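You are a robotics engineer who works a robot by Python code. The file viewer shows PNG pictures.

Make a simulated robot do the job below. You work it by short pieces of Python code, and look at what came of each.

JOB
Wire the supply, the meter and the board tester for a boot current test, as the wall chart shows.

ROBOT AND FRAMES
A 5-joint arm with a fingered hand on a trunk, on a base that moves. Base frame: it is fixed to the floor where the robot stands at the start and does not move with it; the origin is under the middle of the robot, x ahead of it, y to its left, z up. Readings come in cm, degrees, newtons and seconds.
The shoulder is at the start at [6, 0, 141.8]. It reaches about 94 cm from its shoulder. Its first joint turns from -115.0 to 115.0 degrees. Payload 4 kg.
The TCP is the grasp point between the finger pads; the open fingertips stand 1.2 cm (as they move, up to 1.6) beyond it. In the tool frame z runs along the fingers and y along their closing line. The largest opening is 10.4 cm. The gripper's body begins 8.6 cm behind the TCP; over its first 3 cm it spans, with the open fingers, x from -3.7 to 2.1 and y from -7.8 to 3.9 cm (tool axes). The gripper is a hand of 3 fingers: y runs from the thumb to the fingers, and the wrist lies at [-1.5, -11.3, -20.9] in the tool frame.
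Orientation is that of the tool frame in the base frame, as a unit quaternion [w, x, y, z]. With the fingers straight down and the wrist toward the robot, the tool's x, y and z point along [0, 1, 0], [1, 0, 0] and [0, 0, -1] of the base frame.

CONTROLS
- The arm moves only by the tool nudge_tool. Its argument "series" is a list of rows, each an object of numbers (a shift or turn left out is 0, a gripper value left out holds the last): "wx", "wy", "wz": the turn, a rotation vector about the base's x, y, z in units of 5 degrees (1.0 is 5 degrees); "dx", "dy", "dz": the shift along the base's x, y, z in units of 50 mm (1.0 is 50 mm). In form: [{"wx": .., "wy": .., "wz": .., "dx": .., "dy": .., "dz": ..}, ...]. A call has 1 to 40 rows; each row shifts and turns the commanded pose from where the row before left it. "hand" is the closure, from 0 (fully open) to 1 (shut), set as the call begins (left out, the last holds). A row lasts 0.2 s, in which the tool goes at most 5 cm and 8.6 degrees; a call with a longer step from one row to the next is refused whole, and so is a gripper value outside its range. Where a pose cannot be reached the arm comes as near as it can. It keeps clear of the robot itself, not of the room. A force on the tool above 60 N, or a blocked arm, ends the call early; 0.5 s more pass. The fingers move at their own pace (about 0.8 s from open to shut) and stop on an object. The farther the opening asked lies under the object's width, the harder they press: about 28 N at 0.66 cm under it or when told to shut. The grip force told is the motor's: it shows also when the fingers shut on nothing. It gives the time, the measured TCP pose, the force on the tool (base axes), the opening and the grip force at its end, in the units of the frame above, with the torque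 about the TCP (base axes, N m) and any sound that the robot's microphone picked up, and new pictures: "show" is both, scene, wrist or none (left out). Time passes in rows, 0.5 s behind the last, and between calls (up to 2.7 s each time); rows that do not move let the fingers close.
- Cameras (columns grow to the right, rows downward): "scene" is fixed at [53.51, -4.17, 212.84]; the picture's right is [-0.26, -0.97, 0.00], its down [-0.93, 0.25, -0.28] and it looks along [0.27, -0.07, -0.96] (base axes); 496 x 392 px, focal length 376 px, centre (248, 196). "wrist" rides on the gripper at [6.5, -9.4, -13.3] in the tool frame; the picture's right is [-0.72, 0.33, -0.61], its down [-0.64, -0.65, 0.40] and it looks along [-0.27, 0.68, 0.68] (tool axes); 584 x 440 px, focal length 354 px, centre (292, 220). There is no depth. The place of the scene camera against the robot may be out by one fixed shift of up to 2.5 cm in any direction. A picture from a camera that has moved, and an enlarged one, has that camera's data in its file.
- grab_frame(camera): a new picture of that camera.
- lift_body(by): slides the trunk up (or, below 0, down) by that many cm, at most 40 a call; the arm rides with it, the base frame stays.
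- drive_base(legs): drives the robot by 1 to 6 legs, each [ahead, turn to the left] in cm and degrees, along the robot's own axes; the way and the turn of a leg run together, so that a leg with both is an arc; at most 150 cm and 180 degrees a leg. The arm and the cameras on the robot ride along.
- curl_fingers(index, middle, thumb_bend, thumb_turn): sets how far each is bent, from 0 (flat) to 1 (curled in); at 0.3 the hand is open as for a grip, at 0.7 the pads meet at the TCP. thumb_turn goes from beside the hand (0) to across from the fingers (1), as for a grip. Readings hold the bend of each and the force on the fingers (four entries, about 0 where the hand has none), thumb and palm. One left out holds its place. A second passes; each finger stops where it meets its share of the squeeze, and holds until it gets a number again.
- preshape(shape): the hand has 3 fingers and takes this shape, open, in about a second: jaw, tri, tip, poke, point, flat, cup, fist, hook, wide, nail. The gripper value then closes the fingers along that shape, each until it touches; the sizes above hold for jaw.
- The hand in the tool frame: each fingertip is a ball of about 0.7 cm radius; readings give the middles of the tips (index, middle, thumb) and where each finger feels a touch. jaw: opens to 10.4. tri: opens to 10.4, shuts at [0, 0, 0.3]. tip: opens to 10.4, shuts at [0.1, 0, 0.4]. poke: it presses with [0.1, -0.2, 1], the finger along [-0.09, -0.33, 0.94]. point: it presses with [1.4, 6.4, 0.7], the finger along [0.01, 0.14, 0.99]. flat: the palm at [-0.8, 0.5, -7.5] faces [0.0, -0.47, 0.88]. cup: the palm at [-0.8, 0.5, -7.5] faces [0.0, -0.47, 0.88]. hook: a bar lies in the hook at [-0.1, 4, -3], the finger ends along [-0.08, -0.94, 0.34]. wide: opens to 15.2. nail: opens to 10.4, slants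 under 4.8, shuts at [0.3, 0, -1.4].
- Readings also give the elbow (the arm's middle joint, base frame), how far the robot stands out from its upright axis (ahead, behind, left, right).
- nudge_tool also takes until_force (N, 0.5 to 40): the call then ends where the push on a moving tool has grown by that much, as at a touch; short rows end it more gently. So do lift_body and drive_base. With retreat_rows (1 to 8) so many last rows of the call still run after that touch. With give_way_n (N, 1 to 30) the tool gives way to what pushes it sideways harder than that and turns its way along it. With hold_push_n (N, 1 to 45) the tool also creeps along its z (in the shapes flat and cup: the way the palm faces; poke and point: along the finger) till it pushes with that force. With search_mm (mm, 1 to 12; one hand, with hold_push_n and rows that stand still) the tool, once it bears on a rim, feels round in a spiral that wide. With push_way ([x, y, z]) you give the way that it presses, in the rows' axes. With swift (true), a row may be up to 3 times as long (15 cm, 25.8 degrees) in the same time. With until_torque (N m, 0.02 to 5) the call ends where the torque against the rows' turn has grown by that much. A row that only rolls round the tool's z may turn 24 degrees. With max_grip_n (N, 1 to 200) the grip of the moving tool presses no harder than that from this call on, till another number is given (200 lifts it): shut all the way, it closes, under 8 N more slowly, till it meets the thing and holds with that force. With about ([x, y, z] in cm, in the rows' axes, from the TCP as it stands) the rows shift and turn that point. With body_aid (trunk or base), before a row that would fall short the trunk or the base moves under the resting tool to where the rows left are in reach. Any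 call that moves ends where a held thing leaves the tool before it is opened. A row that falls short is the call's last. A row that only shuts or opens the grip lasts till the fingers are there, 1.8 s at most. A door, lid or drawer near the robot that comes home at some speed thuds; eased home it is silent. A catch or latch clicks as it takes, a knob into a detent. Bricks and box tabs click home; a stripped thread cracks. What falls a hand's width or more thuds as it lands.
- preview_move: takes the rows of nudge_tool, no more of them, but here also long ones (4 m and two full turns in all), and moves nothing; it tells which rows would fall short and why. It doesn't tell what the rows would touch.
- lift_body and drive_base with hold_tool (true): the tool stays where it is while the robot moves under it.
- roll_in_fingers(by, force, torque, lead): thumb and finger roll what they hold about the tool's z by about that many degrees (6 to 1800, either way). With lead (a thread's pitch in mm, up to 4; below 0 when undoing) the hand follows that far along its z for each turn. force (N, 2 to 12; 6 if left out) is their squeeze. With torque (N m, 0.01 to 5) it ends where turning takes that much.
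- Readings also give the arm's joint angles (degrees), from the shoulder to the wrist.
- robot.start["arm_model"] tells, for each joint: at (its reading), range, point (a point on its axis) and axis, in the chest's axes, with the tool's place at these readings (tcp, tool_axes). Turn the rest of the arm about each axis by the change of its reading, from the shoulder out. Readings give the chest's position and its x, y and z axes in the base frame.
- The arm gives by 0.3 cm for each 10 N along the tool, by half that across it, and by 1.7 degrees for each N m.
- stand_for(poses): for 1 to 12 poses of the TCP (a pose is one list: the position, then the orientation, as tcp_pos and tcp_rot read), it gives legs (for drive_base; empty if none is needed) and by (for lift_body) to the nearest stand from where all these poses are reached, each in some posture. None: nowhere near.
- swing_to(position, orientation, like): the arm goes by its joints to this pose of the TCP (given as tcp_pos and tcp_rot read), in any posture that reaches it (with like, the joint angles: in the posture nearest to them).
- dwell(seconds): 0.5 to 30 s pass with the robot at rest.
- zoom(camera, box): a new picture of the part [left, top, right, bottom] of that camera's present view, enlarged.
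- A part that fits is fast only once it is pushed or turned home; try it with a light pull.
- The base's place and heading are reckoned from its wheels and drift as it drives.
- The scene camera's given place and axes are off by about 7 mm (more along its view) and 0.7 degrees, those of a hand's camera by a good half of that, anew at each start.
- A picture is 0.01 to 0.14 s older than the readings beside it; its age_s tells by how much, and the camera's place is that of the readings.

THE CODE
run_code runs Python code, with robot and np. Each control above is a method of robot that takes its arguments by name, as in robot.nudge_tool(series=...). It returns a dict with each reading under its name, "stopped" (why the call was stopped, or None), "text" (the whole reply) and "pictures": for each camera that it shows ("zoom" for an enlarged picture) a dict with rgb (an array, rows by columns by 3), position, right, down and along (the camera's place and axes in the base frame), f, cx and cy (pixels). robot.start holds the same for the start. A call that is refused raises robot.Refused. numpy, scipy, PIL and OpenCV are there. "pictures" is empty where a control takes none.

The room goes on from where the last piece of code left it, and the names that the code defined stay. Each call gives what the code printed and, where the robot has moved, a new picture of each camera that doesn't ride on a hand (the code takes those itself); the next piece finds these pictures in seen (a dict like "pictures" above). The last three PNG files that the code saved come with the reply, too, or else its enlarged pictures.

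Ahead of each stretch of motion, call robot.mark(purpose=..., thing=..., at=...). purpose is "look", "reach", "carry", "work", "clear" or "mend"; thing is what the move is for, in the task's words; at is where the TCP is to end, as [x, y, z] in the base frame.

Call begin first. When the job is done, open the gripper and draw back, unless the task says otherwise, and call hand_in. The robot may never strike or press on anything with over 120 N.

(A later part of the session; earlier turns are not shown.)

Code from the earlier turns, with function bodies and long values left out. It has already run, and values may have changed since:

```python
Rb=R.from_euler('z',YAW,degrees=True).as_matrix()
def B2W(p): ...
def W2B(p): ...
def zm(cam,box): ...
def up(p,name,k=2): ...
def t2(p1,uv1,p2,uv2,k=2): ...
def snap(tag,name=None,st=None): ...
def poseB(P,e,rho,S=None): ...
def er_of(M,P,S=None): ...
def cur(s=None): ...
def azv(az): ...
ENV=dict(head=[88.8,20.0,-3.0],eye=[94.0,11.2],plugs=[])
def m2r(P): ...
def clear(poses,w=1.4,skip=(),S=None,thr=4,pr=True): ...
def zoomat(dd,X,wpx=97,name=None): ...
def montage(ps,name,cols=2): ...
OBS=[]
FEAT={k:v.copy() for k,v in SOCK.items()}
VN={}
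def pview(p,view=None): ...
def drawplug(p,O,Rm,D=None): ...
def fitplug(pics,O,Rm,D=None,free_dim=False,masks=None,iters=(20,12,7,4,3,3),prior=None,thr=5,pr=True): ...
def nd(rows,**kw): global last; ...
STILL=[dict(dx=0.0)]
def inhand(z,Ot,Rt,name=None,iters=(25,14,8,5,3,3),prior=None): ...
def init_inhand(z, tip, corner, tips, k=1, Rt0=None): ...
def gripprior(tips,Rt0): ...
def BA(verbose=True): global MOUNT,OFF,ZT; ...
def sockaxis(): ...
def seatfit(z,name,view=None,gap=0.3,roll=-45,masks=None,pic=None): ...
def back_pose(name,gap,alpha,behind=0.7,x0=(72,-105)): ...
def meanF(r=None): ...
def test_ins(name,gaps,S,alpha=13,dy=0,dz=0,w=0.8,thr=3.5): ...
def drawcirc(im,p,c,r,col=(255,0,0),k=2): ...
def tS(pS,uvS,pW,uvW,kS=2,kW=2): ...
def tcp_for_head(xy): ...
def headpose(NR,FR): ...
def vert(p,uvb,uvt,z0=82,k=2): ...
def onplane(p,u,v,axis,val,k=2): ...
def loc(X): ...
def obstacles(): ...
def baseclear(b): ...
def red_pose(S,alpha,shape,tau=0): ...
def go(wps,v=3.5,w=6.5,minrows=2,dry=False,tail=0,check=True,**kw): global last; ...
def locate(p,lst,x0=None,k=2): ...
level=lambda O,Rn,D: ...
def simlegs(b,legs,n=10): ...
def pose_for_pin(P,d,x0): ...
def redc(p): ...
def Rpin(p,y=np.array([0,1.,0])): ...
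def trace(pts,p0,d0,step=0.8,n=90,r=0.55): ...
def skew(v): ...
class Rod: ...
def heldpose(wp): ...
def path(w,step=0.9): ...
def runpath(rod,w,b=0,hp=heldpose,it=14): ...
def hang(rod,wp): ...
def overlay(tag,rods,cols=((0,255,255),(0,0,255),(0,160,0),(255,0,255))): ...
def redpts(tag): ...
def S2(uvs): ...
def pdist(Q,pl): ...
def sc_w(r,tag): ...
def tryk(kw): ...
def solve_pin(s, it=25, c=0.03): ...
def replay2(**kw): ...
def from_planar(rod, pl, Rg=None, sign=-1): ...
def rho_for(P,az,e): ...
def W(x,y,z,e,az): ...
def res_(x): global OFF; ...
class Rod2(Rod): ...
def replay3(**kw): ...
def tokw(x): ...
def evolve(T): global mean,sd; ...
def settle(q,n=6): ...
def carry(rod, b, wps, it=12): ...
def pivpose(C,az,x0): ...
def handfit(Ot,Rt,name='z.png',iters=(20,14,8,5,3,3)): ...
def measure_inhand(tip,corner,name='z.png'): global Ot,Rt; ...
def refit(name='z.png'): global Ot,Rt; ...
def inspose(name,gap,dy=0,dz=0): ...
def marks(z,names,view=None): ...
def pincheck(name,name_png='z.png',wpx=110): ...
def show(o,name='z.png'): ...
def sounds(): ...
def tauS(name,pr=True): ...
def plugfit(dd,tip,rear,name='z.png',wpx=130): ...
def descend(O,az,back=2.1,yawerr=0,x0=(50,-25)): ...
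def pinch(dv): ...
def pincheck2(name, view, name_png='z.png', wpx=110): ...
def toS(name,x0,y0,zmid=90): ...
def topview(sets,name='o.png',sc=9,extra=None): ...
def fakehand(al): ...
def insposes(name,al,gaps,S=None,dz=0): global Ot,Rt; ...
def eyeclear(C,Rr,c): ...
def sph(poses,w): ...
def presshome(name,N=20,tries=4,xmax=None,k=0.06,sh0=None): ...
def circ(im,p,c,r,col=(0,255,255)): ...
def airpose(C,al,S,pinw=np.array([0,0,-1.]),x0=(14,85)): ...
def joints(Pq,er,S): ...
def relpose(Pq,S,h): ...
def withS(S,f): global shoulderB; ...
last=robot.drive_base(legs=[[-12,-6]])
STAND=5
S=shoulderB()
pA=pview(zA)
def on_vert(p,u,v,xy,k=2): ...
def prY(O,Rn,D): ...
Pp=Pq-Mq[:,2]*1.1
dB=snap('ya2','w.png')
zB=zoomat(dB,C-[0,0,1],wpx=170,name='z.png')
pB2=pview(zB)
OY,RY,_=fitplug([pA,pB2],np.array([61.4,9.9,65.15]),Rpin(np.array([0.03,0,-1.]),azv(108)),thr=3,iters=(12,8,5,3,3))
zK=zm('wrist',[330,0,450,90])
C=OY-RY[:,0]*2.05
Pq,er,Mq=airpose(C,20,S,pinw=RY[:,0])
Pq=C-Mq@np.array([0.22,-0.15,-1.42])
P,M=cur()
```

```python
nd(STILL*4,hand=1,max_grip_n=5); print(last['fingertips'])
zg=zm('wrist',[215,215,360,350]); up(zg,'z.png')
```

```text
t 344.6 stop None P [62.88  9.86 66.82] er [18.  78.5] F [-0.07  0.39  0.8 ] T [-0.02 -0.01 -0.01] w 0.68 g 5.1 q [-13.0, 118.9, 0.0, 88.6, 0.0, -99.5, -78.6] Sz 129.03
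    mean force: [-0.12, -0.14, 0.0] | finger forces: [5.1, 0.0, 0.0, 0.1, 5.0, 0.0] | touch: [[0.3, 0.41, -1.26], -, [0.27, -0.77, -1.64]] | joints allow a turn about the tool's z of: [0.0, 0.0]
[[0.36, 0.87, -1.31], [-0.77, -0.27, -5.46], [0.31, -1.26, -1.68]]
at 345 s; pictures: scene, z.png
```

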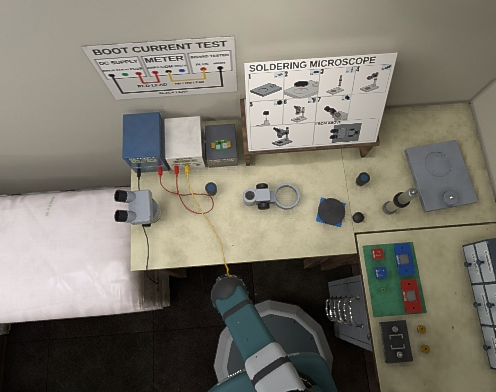

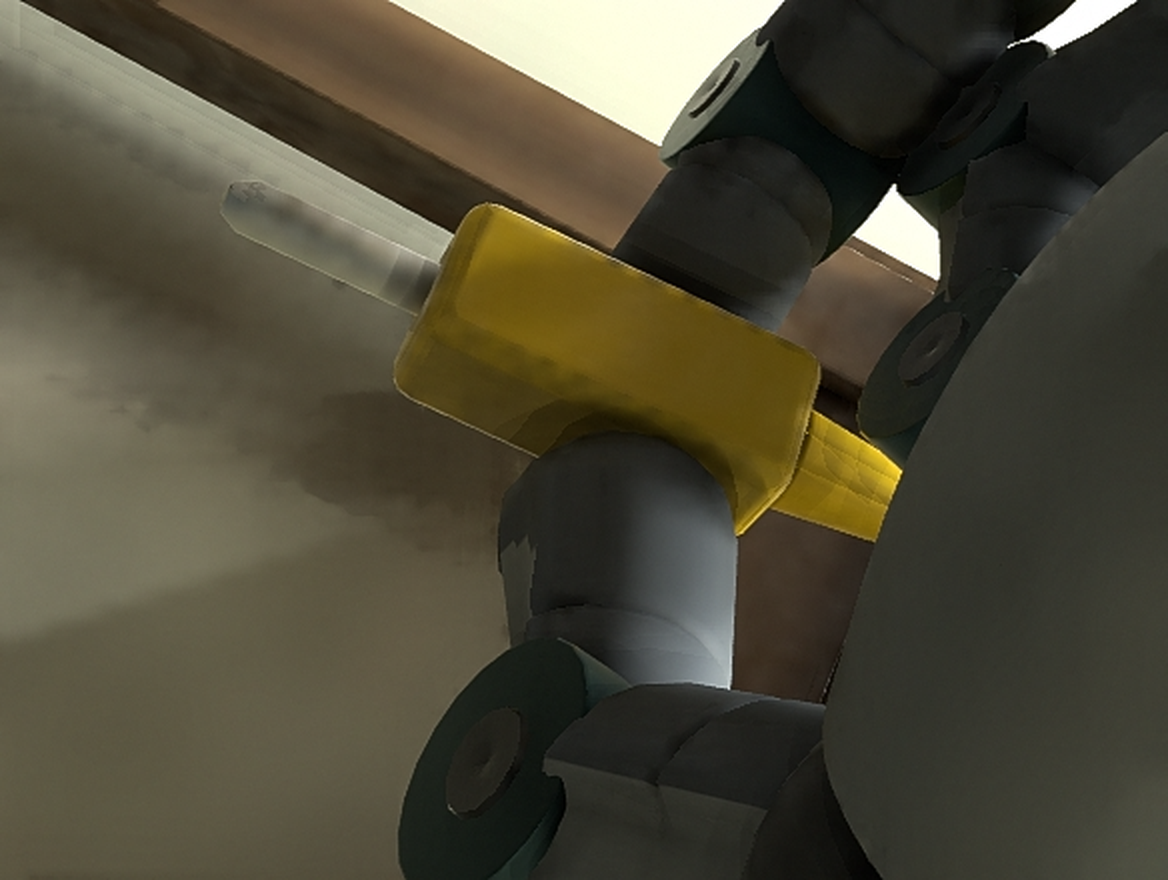

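```python
nd(STILL*2,hand=1,max_grip_n=12)
nd(STILL*2,hand=1,max_grip_n=28); print(last['fingertips'])
measure_inhand((112,100),(243,102)) if False else None
zg=zm('wrist',[215,215,360,350]); up(zg,'g.png')
P,M=cur()
Ot=M.T@(OY-P); Rt=Rpin(M.T@RY[:,0],np.array([0,1,0.15]))
Ot=Ot+np.array([0.1,0,0])
refit(); print(Ot,Rt.round(2),'alpha',np.degrees(np.arctan2(Rt[2,0],Rt[0,0])))
```

```text
t 345.4 stop None P [62.88  9.86 66.82] er [18.  78.5] F [ 0.34 -0.75  0.9 ] T [0.   0.   0.02] w 0.48 g 12.5 q [-13.0, 118.9, 0.0, 88.6, 0.0, -99.5, -78.6] Sz 129.03
    mean force: [-0.33, 0.29, 0.12] | finger forces: [11.6, 0.1, 0.1, 0.0, 11.6, 0.1] | touch: [[0.36, 0.4, -1.42], -, [0.27, -0.82, -1.49]] | joints allow a turn about the tool's z of: [0.0, 0.0]
t 346.1 stop None P [62.88  9.86 66.82] er [18.  78.5] F [-0.76 -0.85 -0.8 ] T [ 0.03 -0.   -0.02] w 0.36 g 28.0 q [-13.0, 118.9, 0.0, 88.6, 0.0, -99.5, -78.6] Sz 129.03
    mean force: [-0.1, -0.52, 0.19] | finger forces: [26.1, 0.0, 0.0, 0.0, 26.2, 0.1] | touch: [[0.4, 0.41, -1.28], -, [0.31, -0.85, -1.57]] | joints allow a turn about the tool's z of: [0.0, 0.0]
[[0.3, 0.68, -1.36], [-0.8, -0.31, -5.77], [0.18, -1.23, -1.57]]
fit n 195 med 0.52 inl 0.94 sd [0.01 0.02 0.03 1.62 0.83 0.74]
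in hand O [ 2.22 -0.49 -1.07] axis [ 0.94 -0.1   0.33] alpha 19.3 yaw -5.6 roll 8.2 tip [ 3.7  -0.65 -0.55]
tips in plug [-2.01  1.02  0.25] [-2.01 -0.91  0.31]
[ 2.22 -0.49 -1.07] [[ 0.94  0.05 -0.34]
 [-0.1   0.99 -0.12]
 [ 0.33  0.14  0.93]] alpha 19.38583575276953
at 346 s; pictures: scene, g.png, z.png
```

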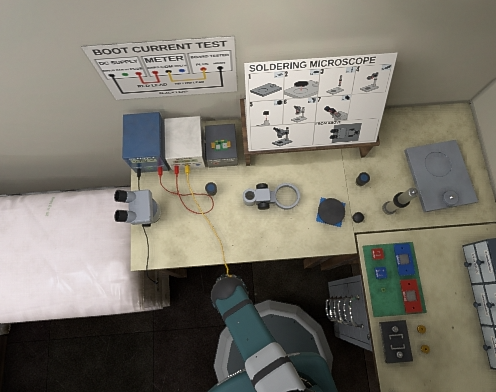

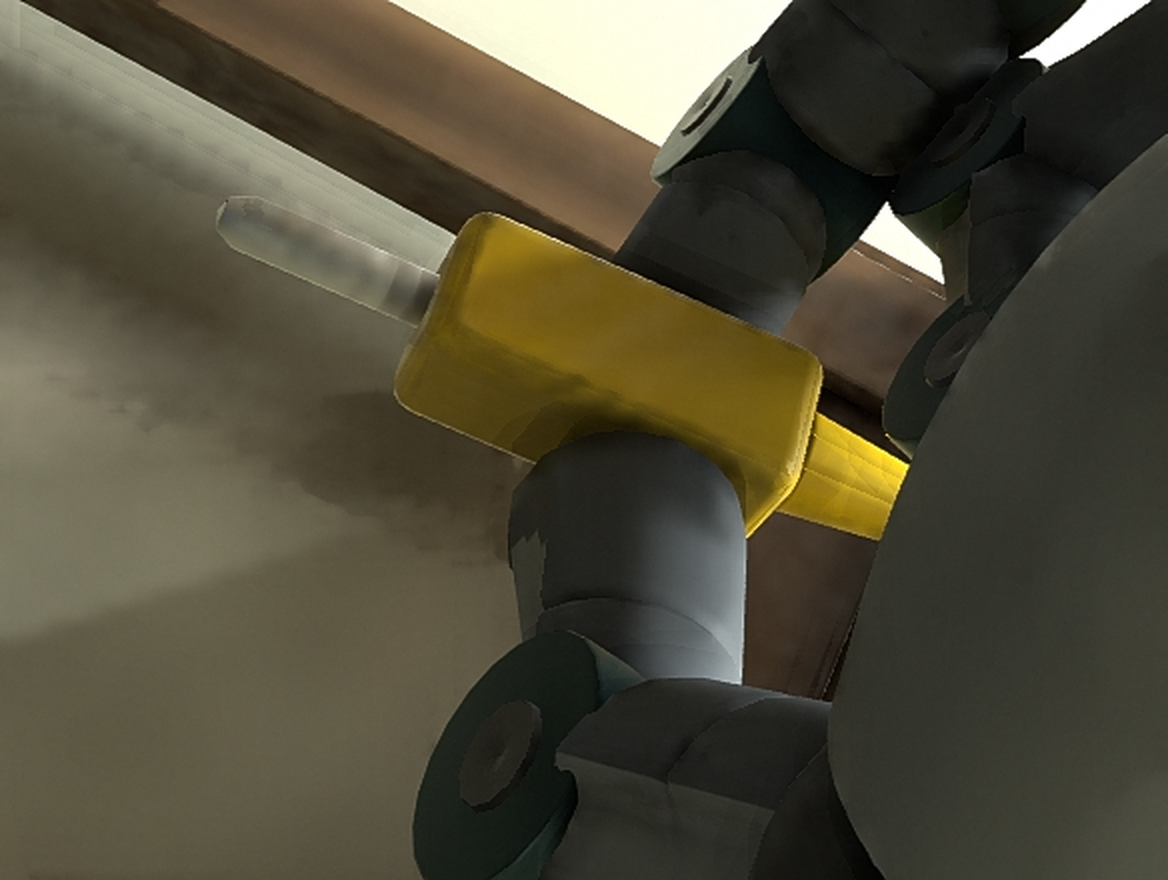

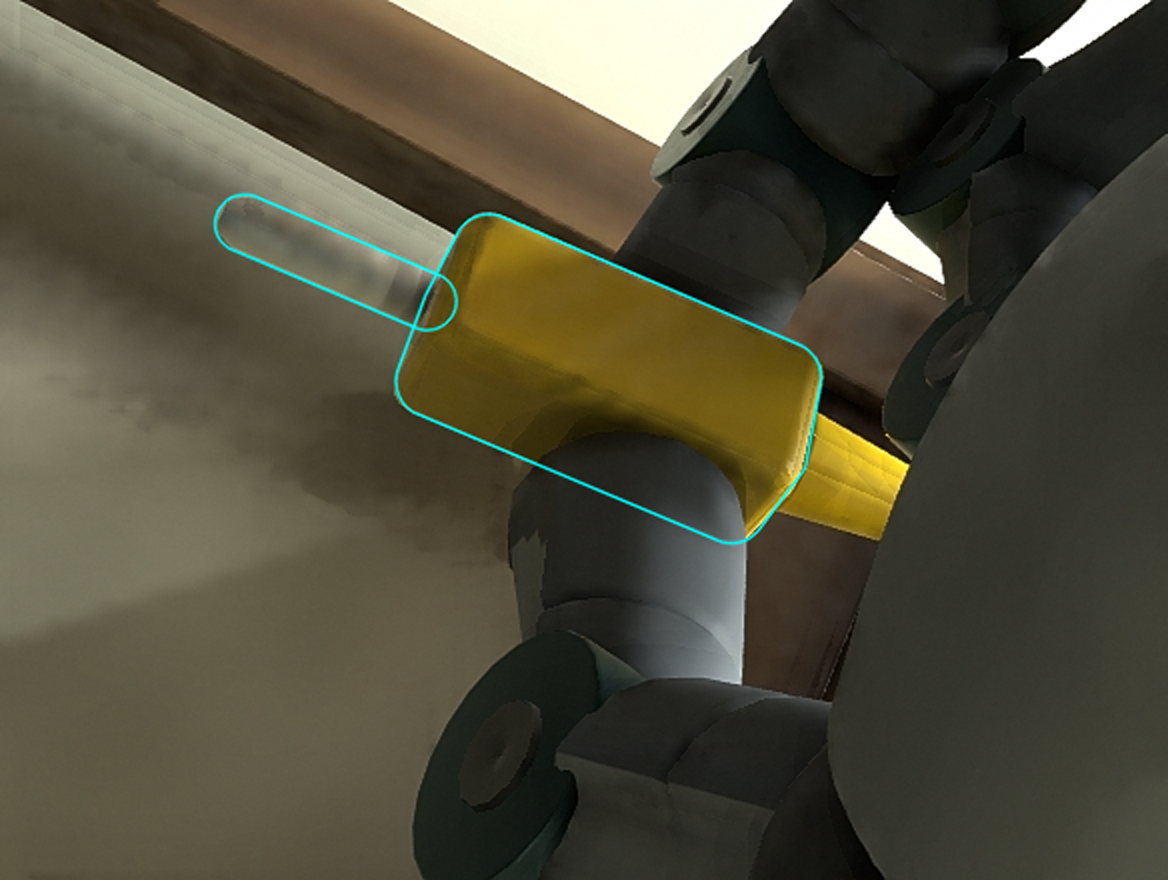

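```python
print(Rod2.__mro__)
print(ENV)
for sz in (129,123,121,119):
    S2=np.array([S[0],S[1],sz])
    for gap in (2.5,-1.58):
        w_=withS(S2,lambda:inspose('TP',gap)); print(sz,gap,np.round(w_,1),joints(np.array(w_[:3]),w_[3:],S2))
```

```text
(<class 'Rod2'>, <class 'Rod'>, <class 'object'>)
{'head': [84.13, 35.89, 1.0], 'eye': [np.float64(91.18297807836579), np.float64(14.712526287568526)], 'plugs': [39.8, 32.2, 26.4, 22.6]}
129 2.5 [  93.9   12.9   84.6   77.9 -119.3] r 59.0 D 62.9 q2 78 fore -45 q6 33
129 -1.58 [  98.    12.9   84.6   77.9 -118.5] r 63.0 D 66.7 q2 86 fore -36 q6 42
123 2.5 [  93.9   12.9   84.6   77.9 -119.3] r 59.0 D 61.1 q2 69 fore -43 q6 35
123 -1.58 [  98.    12.9   84.6   77.9 -118.5] r 63.0 D 65.0 q2 76 fore -35 q6 43
121 2.5 [  93.9   12.9   84.6   77.9 -119.3] r 59.0 D 60.6 q2 67 fore -42 q6 36
121 -1.58 [  98.    12.9   84.6   77.9 -118.5] r 63.0 D 64.5 q2 73 fore -34 q6 44
119 2.5 [  93.9   12.9   84.6   77.9 -119.3] r 59.0 D 60.2 q2 64 fore -41 q6 37
119 -1.58 [  98.    12.9   84.6   77.9 -118.5] r 63.0 D 64.1 q2 71 fore -33 q6 45
at 346 s; pictures: none, as the robot has not moved
```

```python
wS=inspose('TP',3.0,dy=-1.6,dz=2.6); print(np.round(wS,1))
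Wc=[(62.0,9.6,74,20,74),(60.5,7.5,84,32,52),(63,3.5,91,50,8),(71,2,93,66,-45)]
ps=go(Wc,dry=True); clear(ps,0.5,thr=5)
for P,M in ps[::2]:
    tip=P+M@(Ot+1.58*Rt[:,0]); rear=P+M@(Ot-4*Rt[:,0]); print(P.round(1),np.round(er_of(M,P)),'tip',tip.round(1),'rear',rear.round(1),'dCOM %.0f'%np.linalg.norm(rear-[95.8,22.1,86.15]),joints(P,er_of(M,P),S))
W2=Wc+[(82,5,93,76,-95),(89.5,9,90.5,78,-116),wS]
ps=go(W2,dry=True); clear(ps,0.5,thr=5)
```

```text
[  93.5   11.2   87.2   77.9 -118.1]
27 every row is in reach
clear {'table': (3.2, 'index', 1)} n 27
[62.7  9.8 68. ] [18. 78.] tip [60.8  9.5 64.7] rear [61.1 10.1 70.3] dCOM 40 r 14.5 D 53.6 q2 117 fore -113 q6 -95
[62.1  9.6 73.6] [20. 74.] tip [59.9  9.4 70.5] rear [60.5  9.8 76. ] dCOM 39 r 14.1 D 47.3 q2 108 fore -119 q6 -99
[61.1  8.8 79.6] [25. 65.] tip [58.5  9.  76.8] rear [60.   8.8 82.2] dCOM 38 r 14.2 D 39.4 q2 95 fore -123 q6 -98
[60.5  7.7 83.3] [31. 54.] tip [57.6  8.6 81.1] rear [59.9  7.7 86.1] dCOM 39 r 14.9 D 34.2 q2 85 fore -123 q6 -92
[60.6  6.7 85.8] [36. 44.] tip [57.6  8.2 84.1] rear [60.3  6.4 88.6] dCOM 39 r 16.1 D 31.1 q2 76 fore -120 q6 -84
[61.   5.7 87.8] [40. 34.] tip [58.1  7.8 86.6] rear [61.   5.1 90.6] dCOM 39 r 17.6 D 29.2 q2 69 fore -115 q6 -76
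[61.7  4.7 89.3] [44. 25.] tip [59.1  7.4 88.7] rear [61.8  3.9 92. ] dCOM 39 r 19.3 D 28.2 q2 62 fore -110 q6 -66
[62.5  3.9 90.5] [48. 15.] tip [60.3  7.  90.3] rear [62.6  2.7 93.1] dCOM 39 r 21.1 D 28.1 q2 56 fore -105 q6 -57
[63.3  3.3 91.2] [51.  4.] tip [61.8  6.8 91.6] rear [63.5  1.9 93.7] dCOM 39 r 23.0 D 28.7 q2 52 fore -100 q6 -48
[64.5  2.9 91.8] [55. -6.] tip [63.6  6.5 92.6] rear [64.6  1.2 94.1] dCOM 38 r 25.1 D 29.7 q2 49 fore -95 q6 -40
[66.   2.5 92.3] [ 58. -17.] tip [65.9  6.1 93.5] rear [65.9  0.6 94.5] dCOM 38 r 27.3 D 31.2 q2 47 fore -90 q6 -32
[67.8  2.2 92.7] [ 61. -28.] tip [68.4  5.6 94.2] rear [67.4  0.2 94.7] dCOM 37 r 29.8 D 33.1 q2 46 fore -85 q6 -24
[69.9  2.  93. ] [ 65. -39.] tip [71.3  5.1 94.7] rear [69.2 -0.1 94.8] dCOM 36 r 32.4 D 35.3 q2 45 fore -81 q6 -16
[71.  2. 93.] [ 66. -45.] tip [72.7  4.9 94.8] rear [70.2 -0.1 94.7] dCOM 35 r 33.8 D 36.5 q2 46 fore -79 q6 -13
39 every row is in reach
clear {'table': (3.2, 'index', 1), 'holder': (3.0, 'body', 38), 'eye': (1.8, 'thumb', 38)} n 39
at 346 s; pictures: scene
```

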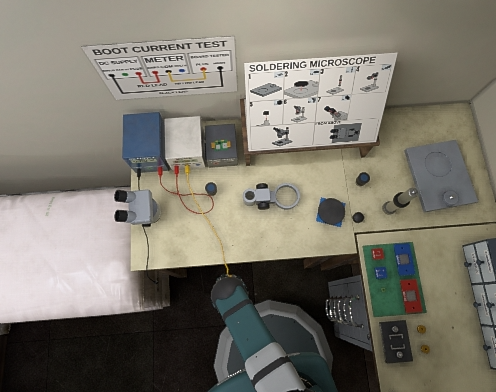

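```python
robot.mark(purpose='carry',thing='yellow lead plug to board tester PLUS',at=list(B2W(np.array(inspose('TP',-1.58)[:3]))))
Wc=[(62.0,9.6,74,20,74),(61,7.5,83,32,52),(64.5,3.5,89.5,50,8),(73,2,91.5,67,-50)]
ps=go(Wc,dry=True); clear(ps,0.5,thr=5)
go(Wc,v=3,w=6.5)
dC=snap('yc1','w.png'); zs=zm('scene',[150,150,290,290]); up(zs,'z.png')
```

```text
28 every row is in reach
clear {'table': (3.3, 'index', 1)} n 28
t 352.2 stop None P [72.91  2.02 91.7 ] er [ 66.7 -49.9] F [-0.04  0.2   0.1 ] T [-0.03  0.    0.  ] w 0.36 g 28.1 q [11.2, 49.0, 0.0, 124.3, 0.0, -16.5, 49.8] Sz 129.03
   err [-0.09  0.02  0.2 ] [-0.06 -0.34  0.14]
    finger forces: [26.2, 0.0, 0.0, 0.0, 26.3, 0.0] | touch: [[0.37, 0.4, -1.44], -, [0.31, -0.76, -1.52]] | joints allow a turn about the tool's z of: [0.0, 0.0]
at 352 s; pictures: scene, w.png, z.png
```

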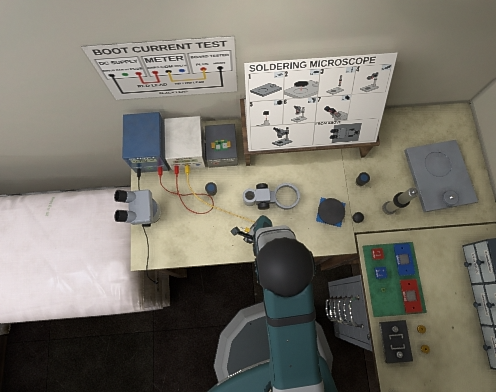

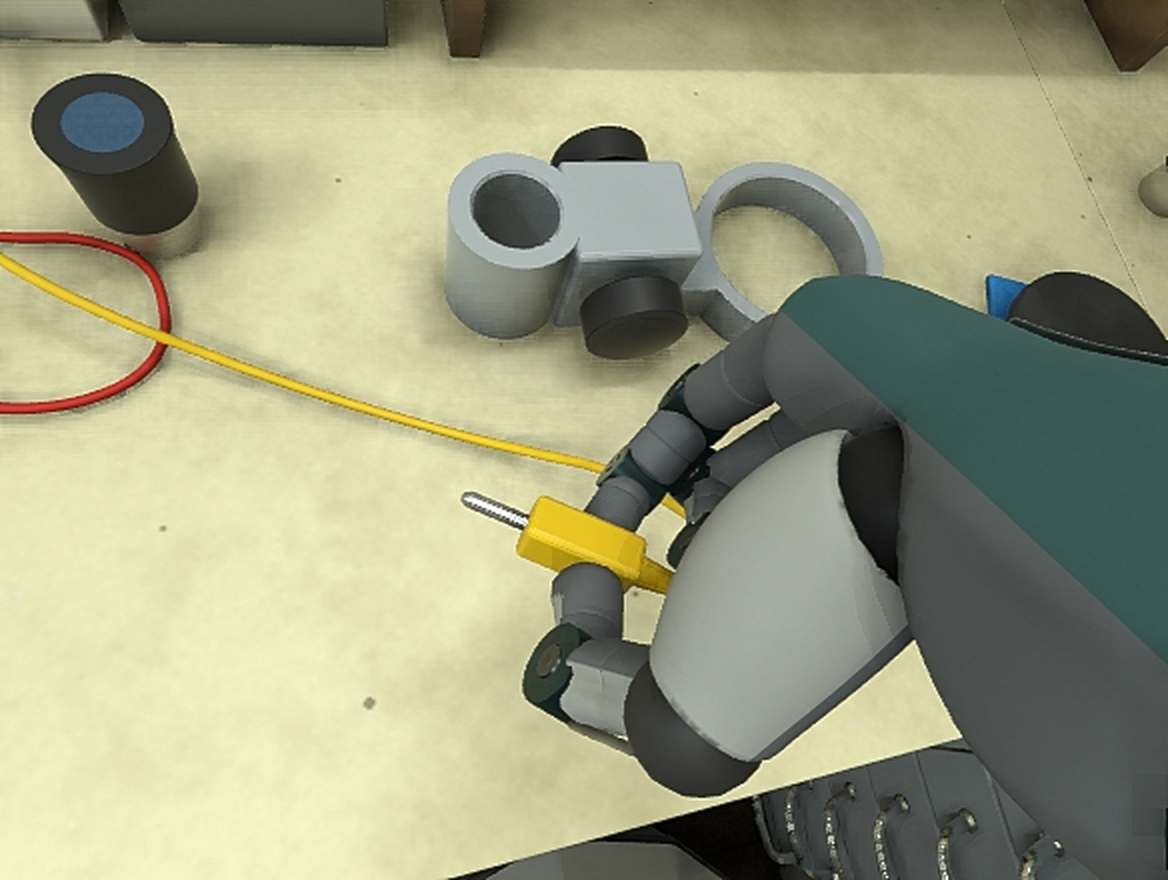

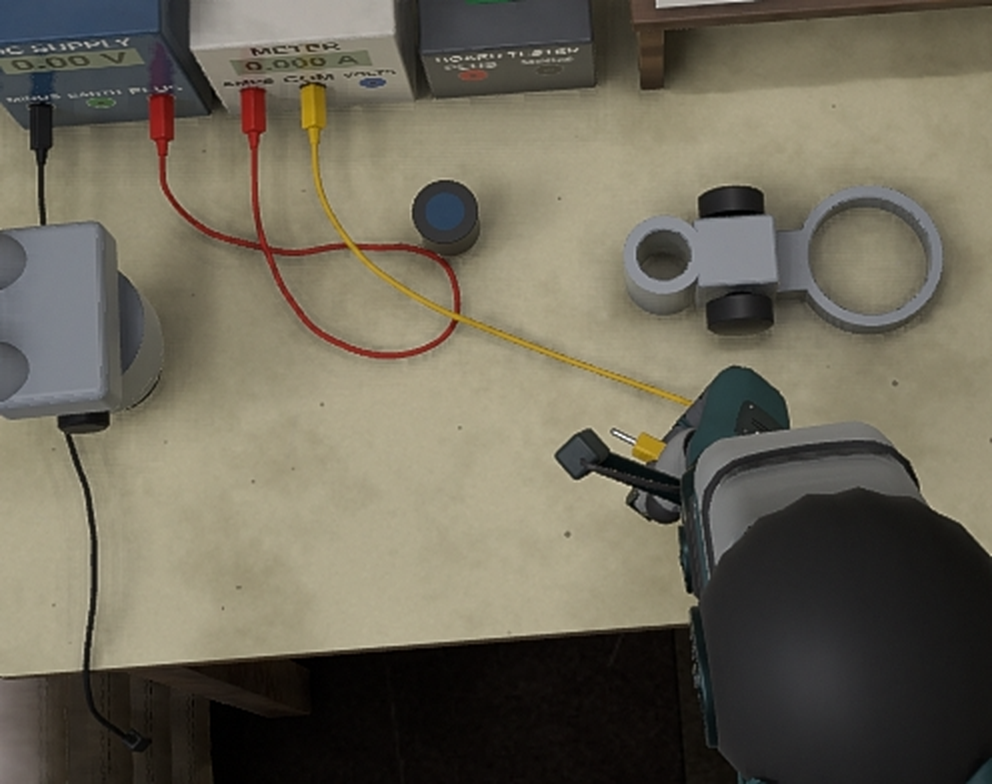

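```python
wS=inspose('TP',3.0,dy=-1.6,dz=2.6)
W2=[(82,5,92.5,76,-95),(89.5,8.7,90.3,78,-116),wS]
ps=go(W2,dry=True); clear(ps,0.5,thr=5)
go(W2,v=2.2,w=6,tail=1)
dD=snap('tp1','w.png'); zs=zm('scene',[150,130,290,270]); up(zs,'z.png')
refit('g.png')
```

```text
14 every row is in reach
clear {'table': (4.3, 'index', 13), 'holder': (3.0, 'body', 13), 'eye': (1.8, 'thumb', 13)} n 14
t 355.9 stop None P [93.54 11.25 87.36] er [  78.2 -118.4] F [0.71 0.54 0.  ] T [0.01 0.   0.03] w 0.38 g 28.7 q [3.3, 73.4, 0.0, 68.5, 0.0, 26.3, 118.3] Sz 129.03
   err [0.09 0.   0.12] [ 0.07  0.29 -0.3 ]
    finger forces: [25.9, 0.1, 0.0, 0.1, 25.8, 0.0] | touch: [[0.46, 0.27, -1.36], -, [0.35, -0.89, -1.46]] | joints allow a turn about the tool's z of: [0.0, 0.0]
fit n 128 med 0.73 inl 0.78 sd [0.01 0.03 0.03 1.54 0.84 0.69]
in hand O [ 2.29 -0.53 -1.05] axis [ 0.94 -0.11  0.31] alpha 18.3 yaw -6.3 roll 6.6 tip [ 3.78 -0.7  -0.55]
tips in plug [-2.04  1.01  0.12] [-2.02 -0.92  0.26]
at 356 s; pictures: scene, w.png, z.png, g.png
```

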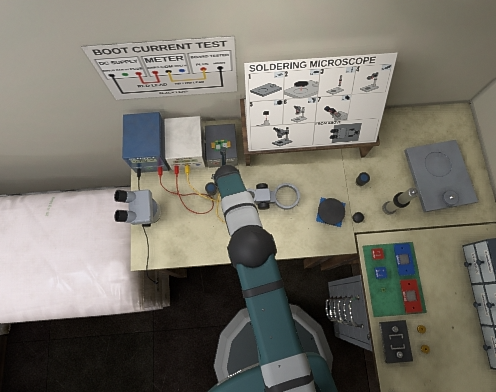

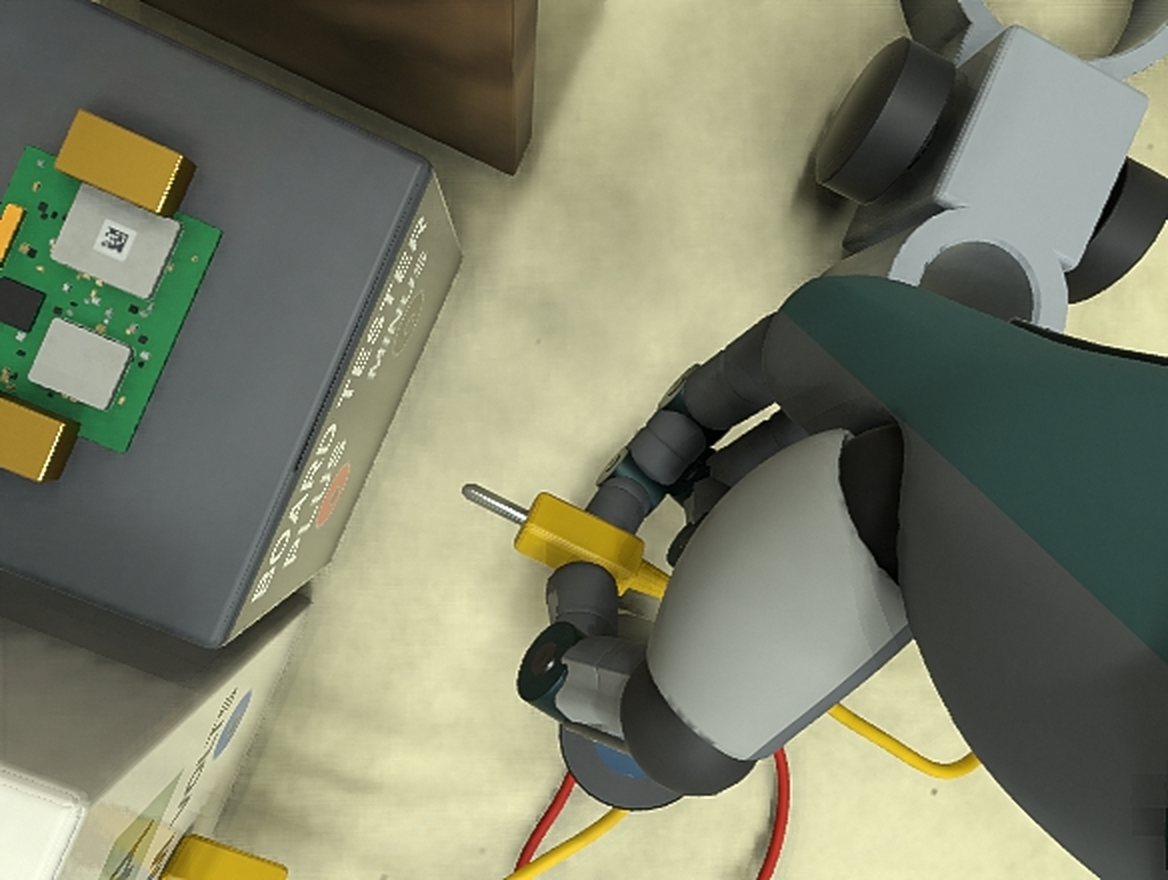

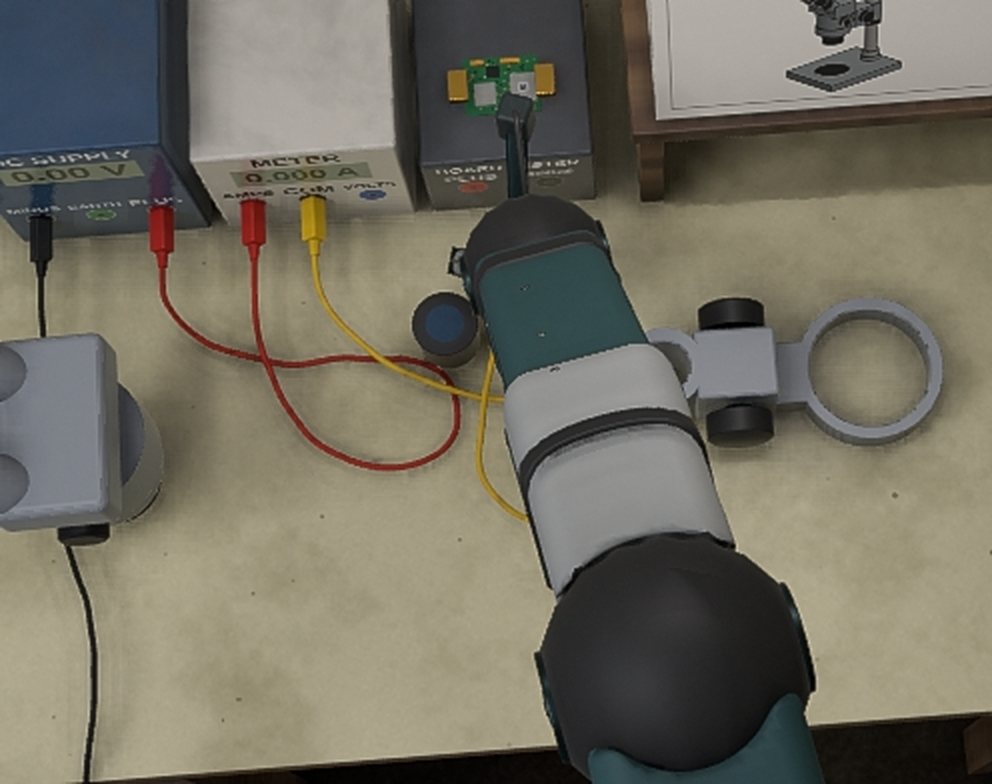

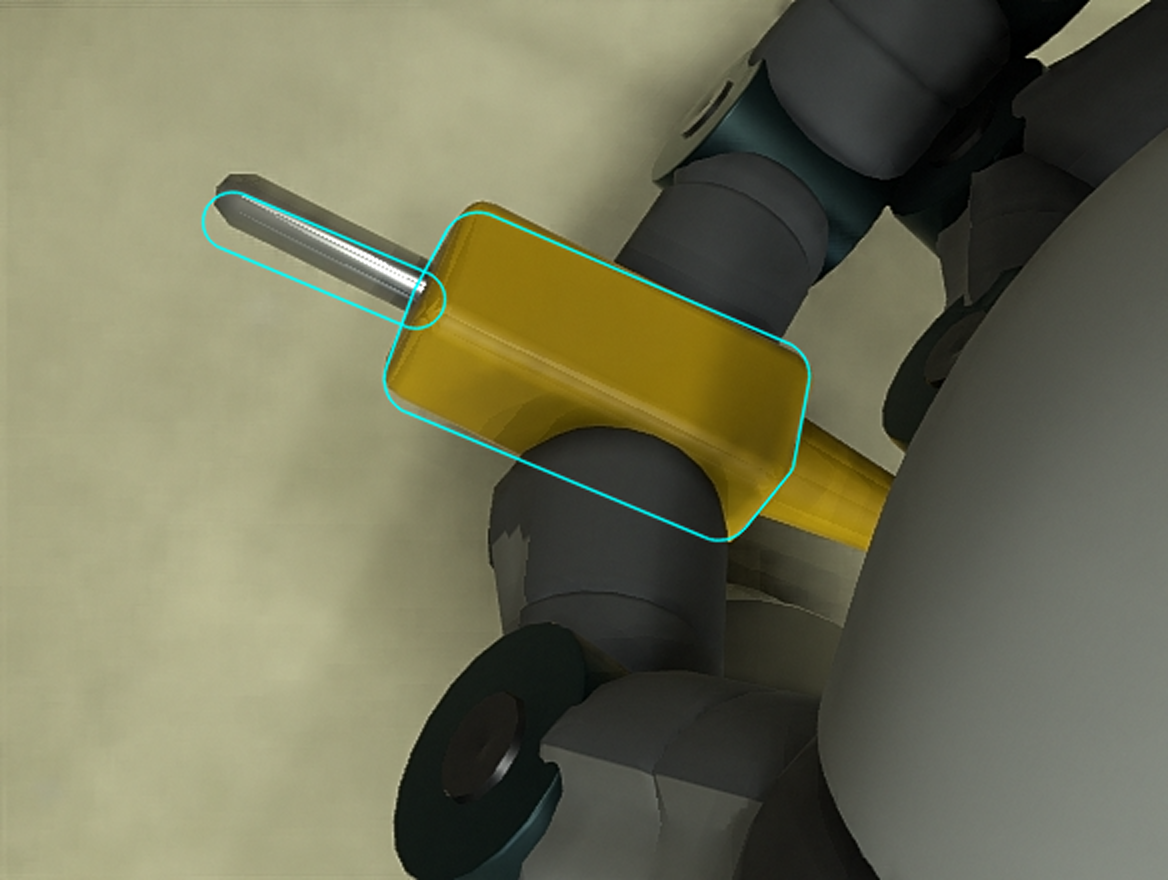

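```python
ft=np.array(last['fingertips']); print(ft)
Rt=Rpin(np.array([0.945,-0.03,0.32]),np.array([0,1,0.13])); Ot=(ft[0]+ft[2])/2+Rt[:,0]*2.02-Rt[:,2]*0.25
zg=zm('wrist',[215,215,360,350])
Ot,Rt,im=inhand(zg,Ot,Rt,name='g.png',iters=(6,4,3,3),prior=gripprior(last['fingertips'],Rt))
print('tips in plug',np.round(Rt.T@(ft[0]-Ot),2),np.round(Rt.T@(ft[2]-Ot),2))
z1=zoomat(dD,(m2r(FEAT['TP'])*2+m2r(FEAT['TM']))/3,wpx=200)
show(marks(z1,['TP','TM']),'z.png'); print(W2B(dD['pic']['position']))
```

```text
[[ 0.41  0.69 -1.46]
 [-0.8  -0.31 -5.77]
 [ 0.23 -1.24 -1.54]]
fit n 106 med 0.73 inl 0.8 sd [0.01 0.02 0.03 1.73 0.83 0.78]
in hand O [ 2.29 -0.26 -1.07] axis [0.96 0.01 0.28] alpha 16.5 yaw 0.5 roll 7.4 tip [ 3.8  -0.25 -0.63]
tips in plug [-1.9   0.98  0.03] [-2.11 -0.93  0.27]
[ 96.29   8.11 104.27]
at 356 s; pictures: g.png, z.png
```

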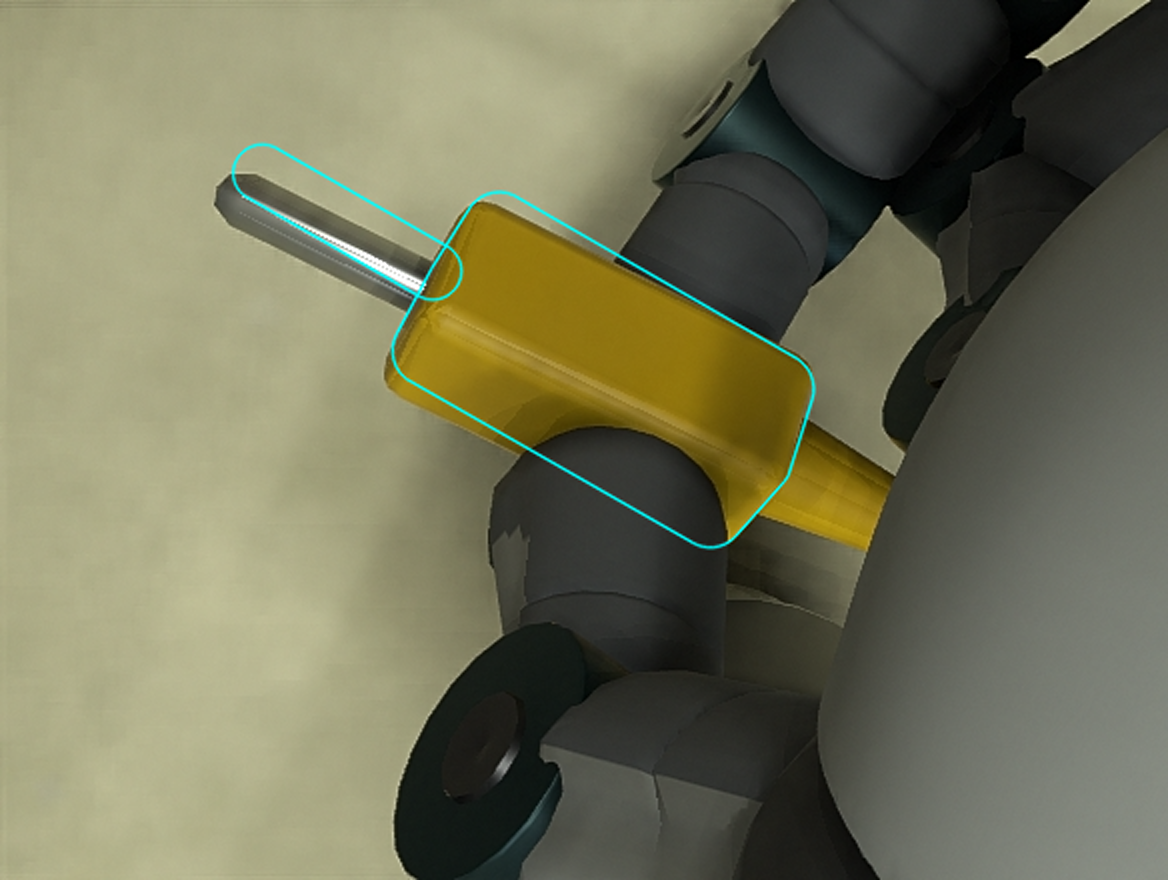

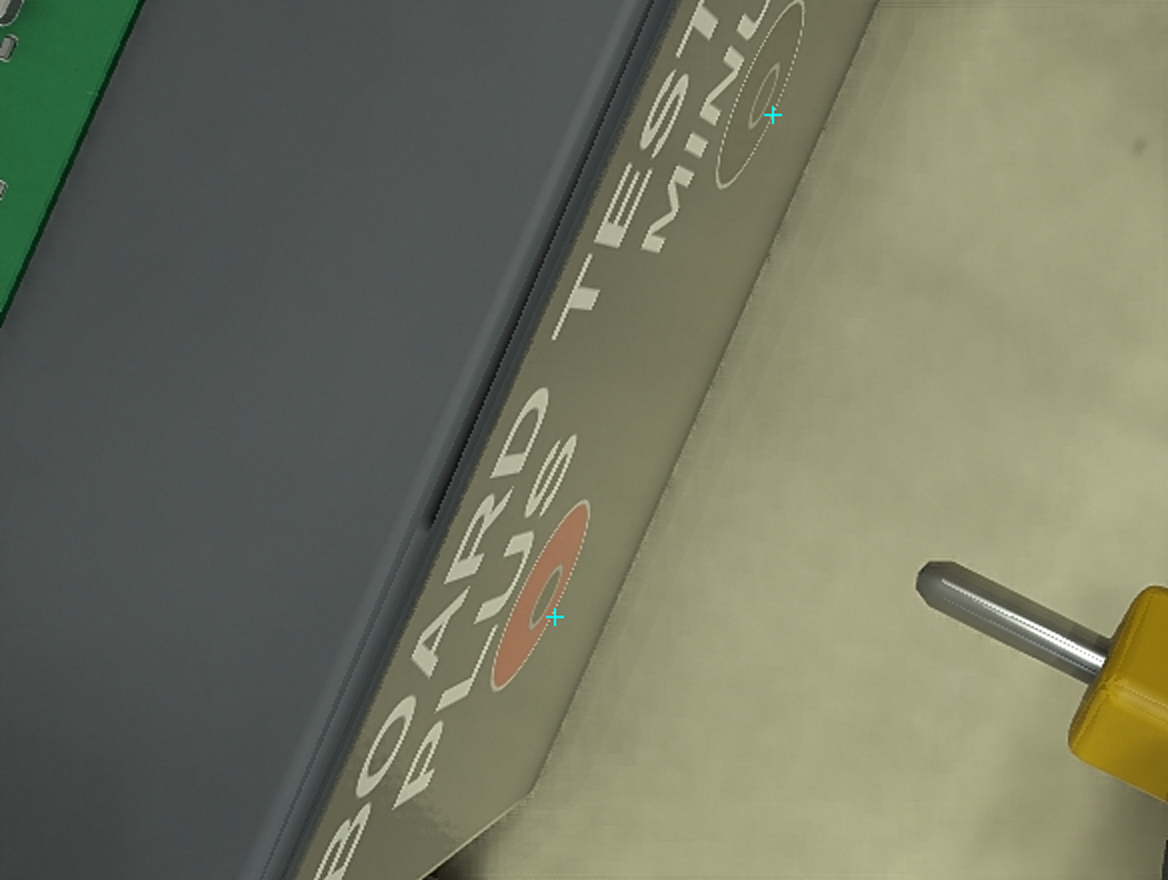

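```python
Ot,Rt=init_inhand(zg,(120.5,99.5),(216,160),last['fingertips'],Rt0=Rpin(np.array([0.945,-0.06,0.32]),np.array([0,1,0.13])))[:2]
print(Ot,Rt[:,0])
Ot,Rt,im=inhand(zg,Ot,Rt,name='g.png',iters=(4,3,3),prior=gripprior(last['fingertips'],Rt))
print('tips in plug',np.round(Rt.T@(ft[0]-Ot),2),np.round(Rt.T@(ft[2]-Ot),2))
# sockets: centres of the outer rings, by hand (1x px of the zoom)
for n,uv in (('TP',((586+496)/4,(501+690)/4)),('TM',((800+721)/4,(2+187)/4))):
    OBS.append(('tp1',STAND,n,z1,np.array(uv),0.5))
zv=zoomat(dD,m2r(FEAT['VOLTS']),wpx=110); 
BA(); ax=sockaxis(); lat=np.cross([0,0,1],ax); AXW=list(Rb@ax)
montage([marks(z1,['TP','TM'],'tp1'),marks(zv,['VOLTS'],'tp1')],'z.png'); print(VN['tp1'],VN['s5a'])
```

```text
[ 2.23 -0.26 -0.76] [0.93 0.02 0.36]
fit n 163 med 0.22 inl 0.98 sd [0.01 0.02 0.03 1.65 0.57 0.71]
in hand O [ 2.26 -0.33 -0.92] axis [ 0.94 -0.02  0.35] alpha 20.2 yaw -1.1 roll 14.4 tip [ 3.74 -0.36 -0.38]
tips in plug [-1.94  0.98 -0.12] [-2.1  -0.89  0.36]
rms 0.32 bad []
mount [ 0.26 -0.3  -0.34  0.37  0.12  0.2 ] sd [0.04 0.04 0.04 0.06 0.06 0.08]
stand [-0.73 -0.57  0.05]
{'AMPS': [99.83, 25.85, 86.14], 'COM': [99.85, 22.06, 86.14], 'EARTH': [99.82, 35.45, 86.13], 'MINUS': [99.8, 39.25, 86.13], 'PLUS': [99.84, 31.65, 86.13], 'TM': [99.93, 7.04, 86.14], 'TP': [99.92, 11.85, 86.13], 'VOLTS': [99.87, 18.26, 86.14]} table z 81.97
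max view noise [0.06 0.08 0.04 0.11 0.15 0.12]
[-0.02  0.03  0.    0.04  0.03  0.01] [ 0.02 -0.03 -0.02 -0.05  0.02 -0.05]
at 356 s; pictures: g.png, z.png
```

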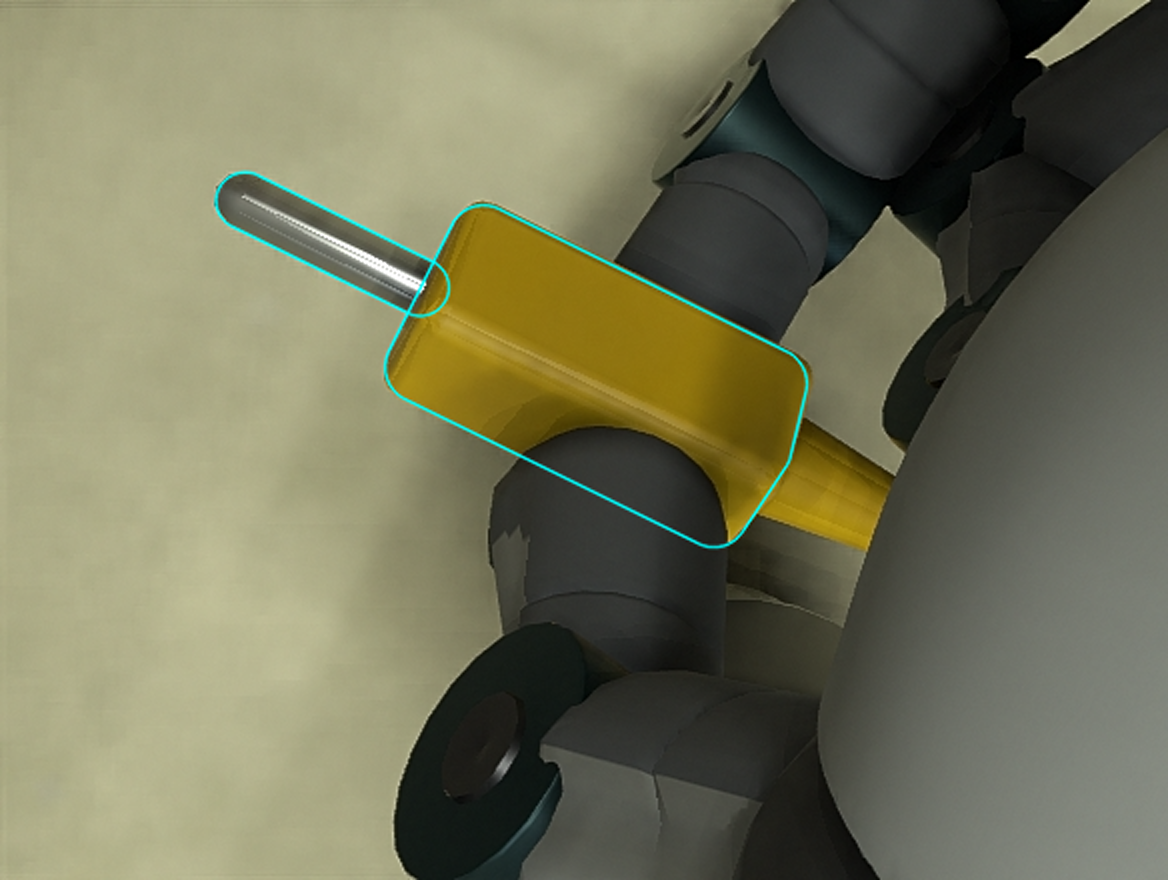

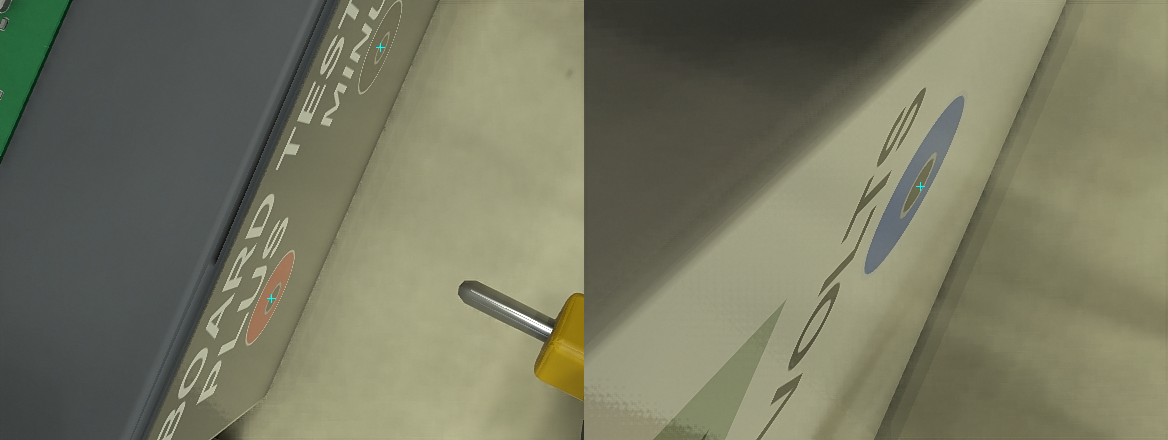

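```python
Rt1=Rpin(Rt[:,0],np.array([0,1,0.12]))
Ot2,Rt2,im=inhand(zg,Ot,Rt1,name='g.png',iters=(4,3,3,3),prior=gripprior(last['fingertips'],Rt1))
print('tips in plug',np.round(Rt2.T@(ft[0]-Ot2),2),np.round(Rt2.T@(ft[2]-Ot2),2))
Ot,Rt=Ot2,Rt2
Wi=[inspose('TP',1.3,dy=-0.5,dz=0.7),inspose('TP',0.55)]
print(np.round(Wi,2))
ps=go(Wi,v=0.9,dry=True); clear(ps,0.5,thr=4)
pe=inspose('TP',-1.58); clear([(np.array(pe[:3]),poseB(np.array(pe[:3]),*pe[3:]))],0.5,thr=4); print(joints(np.array(pe[:3]),pe[3:],S))
```

```text
fit n 199 med 0.2 inl 0.99 sd [0.01 0.02 0.02 1.54 0.68 0.61]
in hand O [ 2.28 -0.39 -1.02] axis [ 0.95 -0.05  0.32] alpha 18.5 yaw -2.6 roll 6.7 tip [ 3.78 -0.46 -0.52]
tips in plug [-1.96  1.    0.07] [-2.07 -0.93  0.26]
[[  95.19   12.23   85.37   76.65 -115.68]
 [  95.94   12.74   84.67   76.64 -115.99]]
7 every row is in reach
clear {'table': (1.7, 'index', 6), 'meter': (3.8, 'thumb', 6), 'tester': (3.3, 'thumb', 6), 'holder': (2.6, 'body', 2), 'eye': (1.7, 'thumb', 2)} n 7
clear {'table': (1.7, 'index', 0), 'meter': (2.1, 'thumb', 0), 'tester': (1.2, 'thumb', 0), 'eye': (3.5, 'middle', 0)} n 1
r 62.6 D 66.4 q2 85 fore -37 q6 40
at 356 s; pictures: scene, g.png
```

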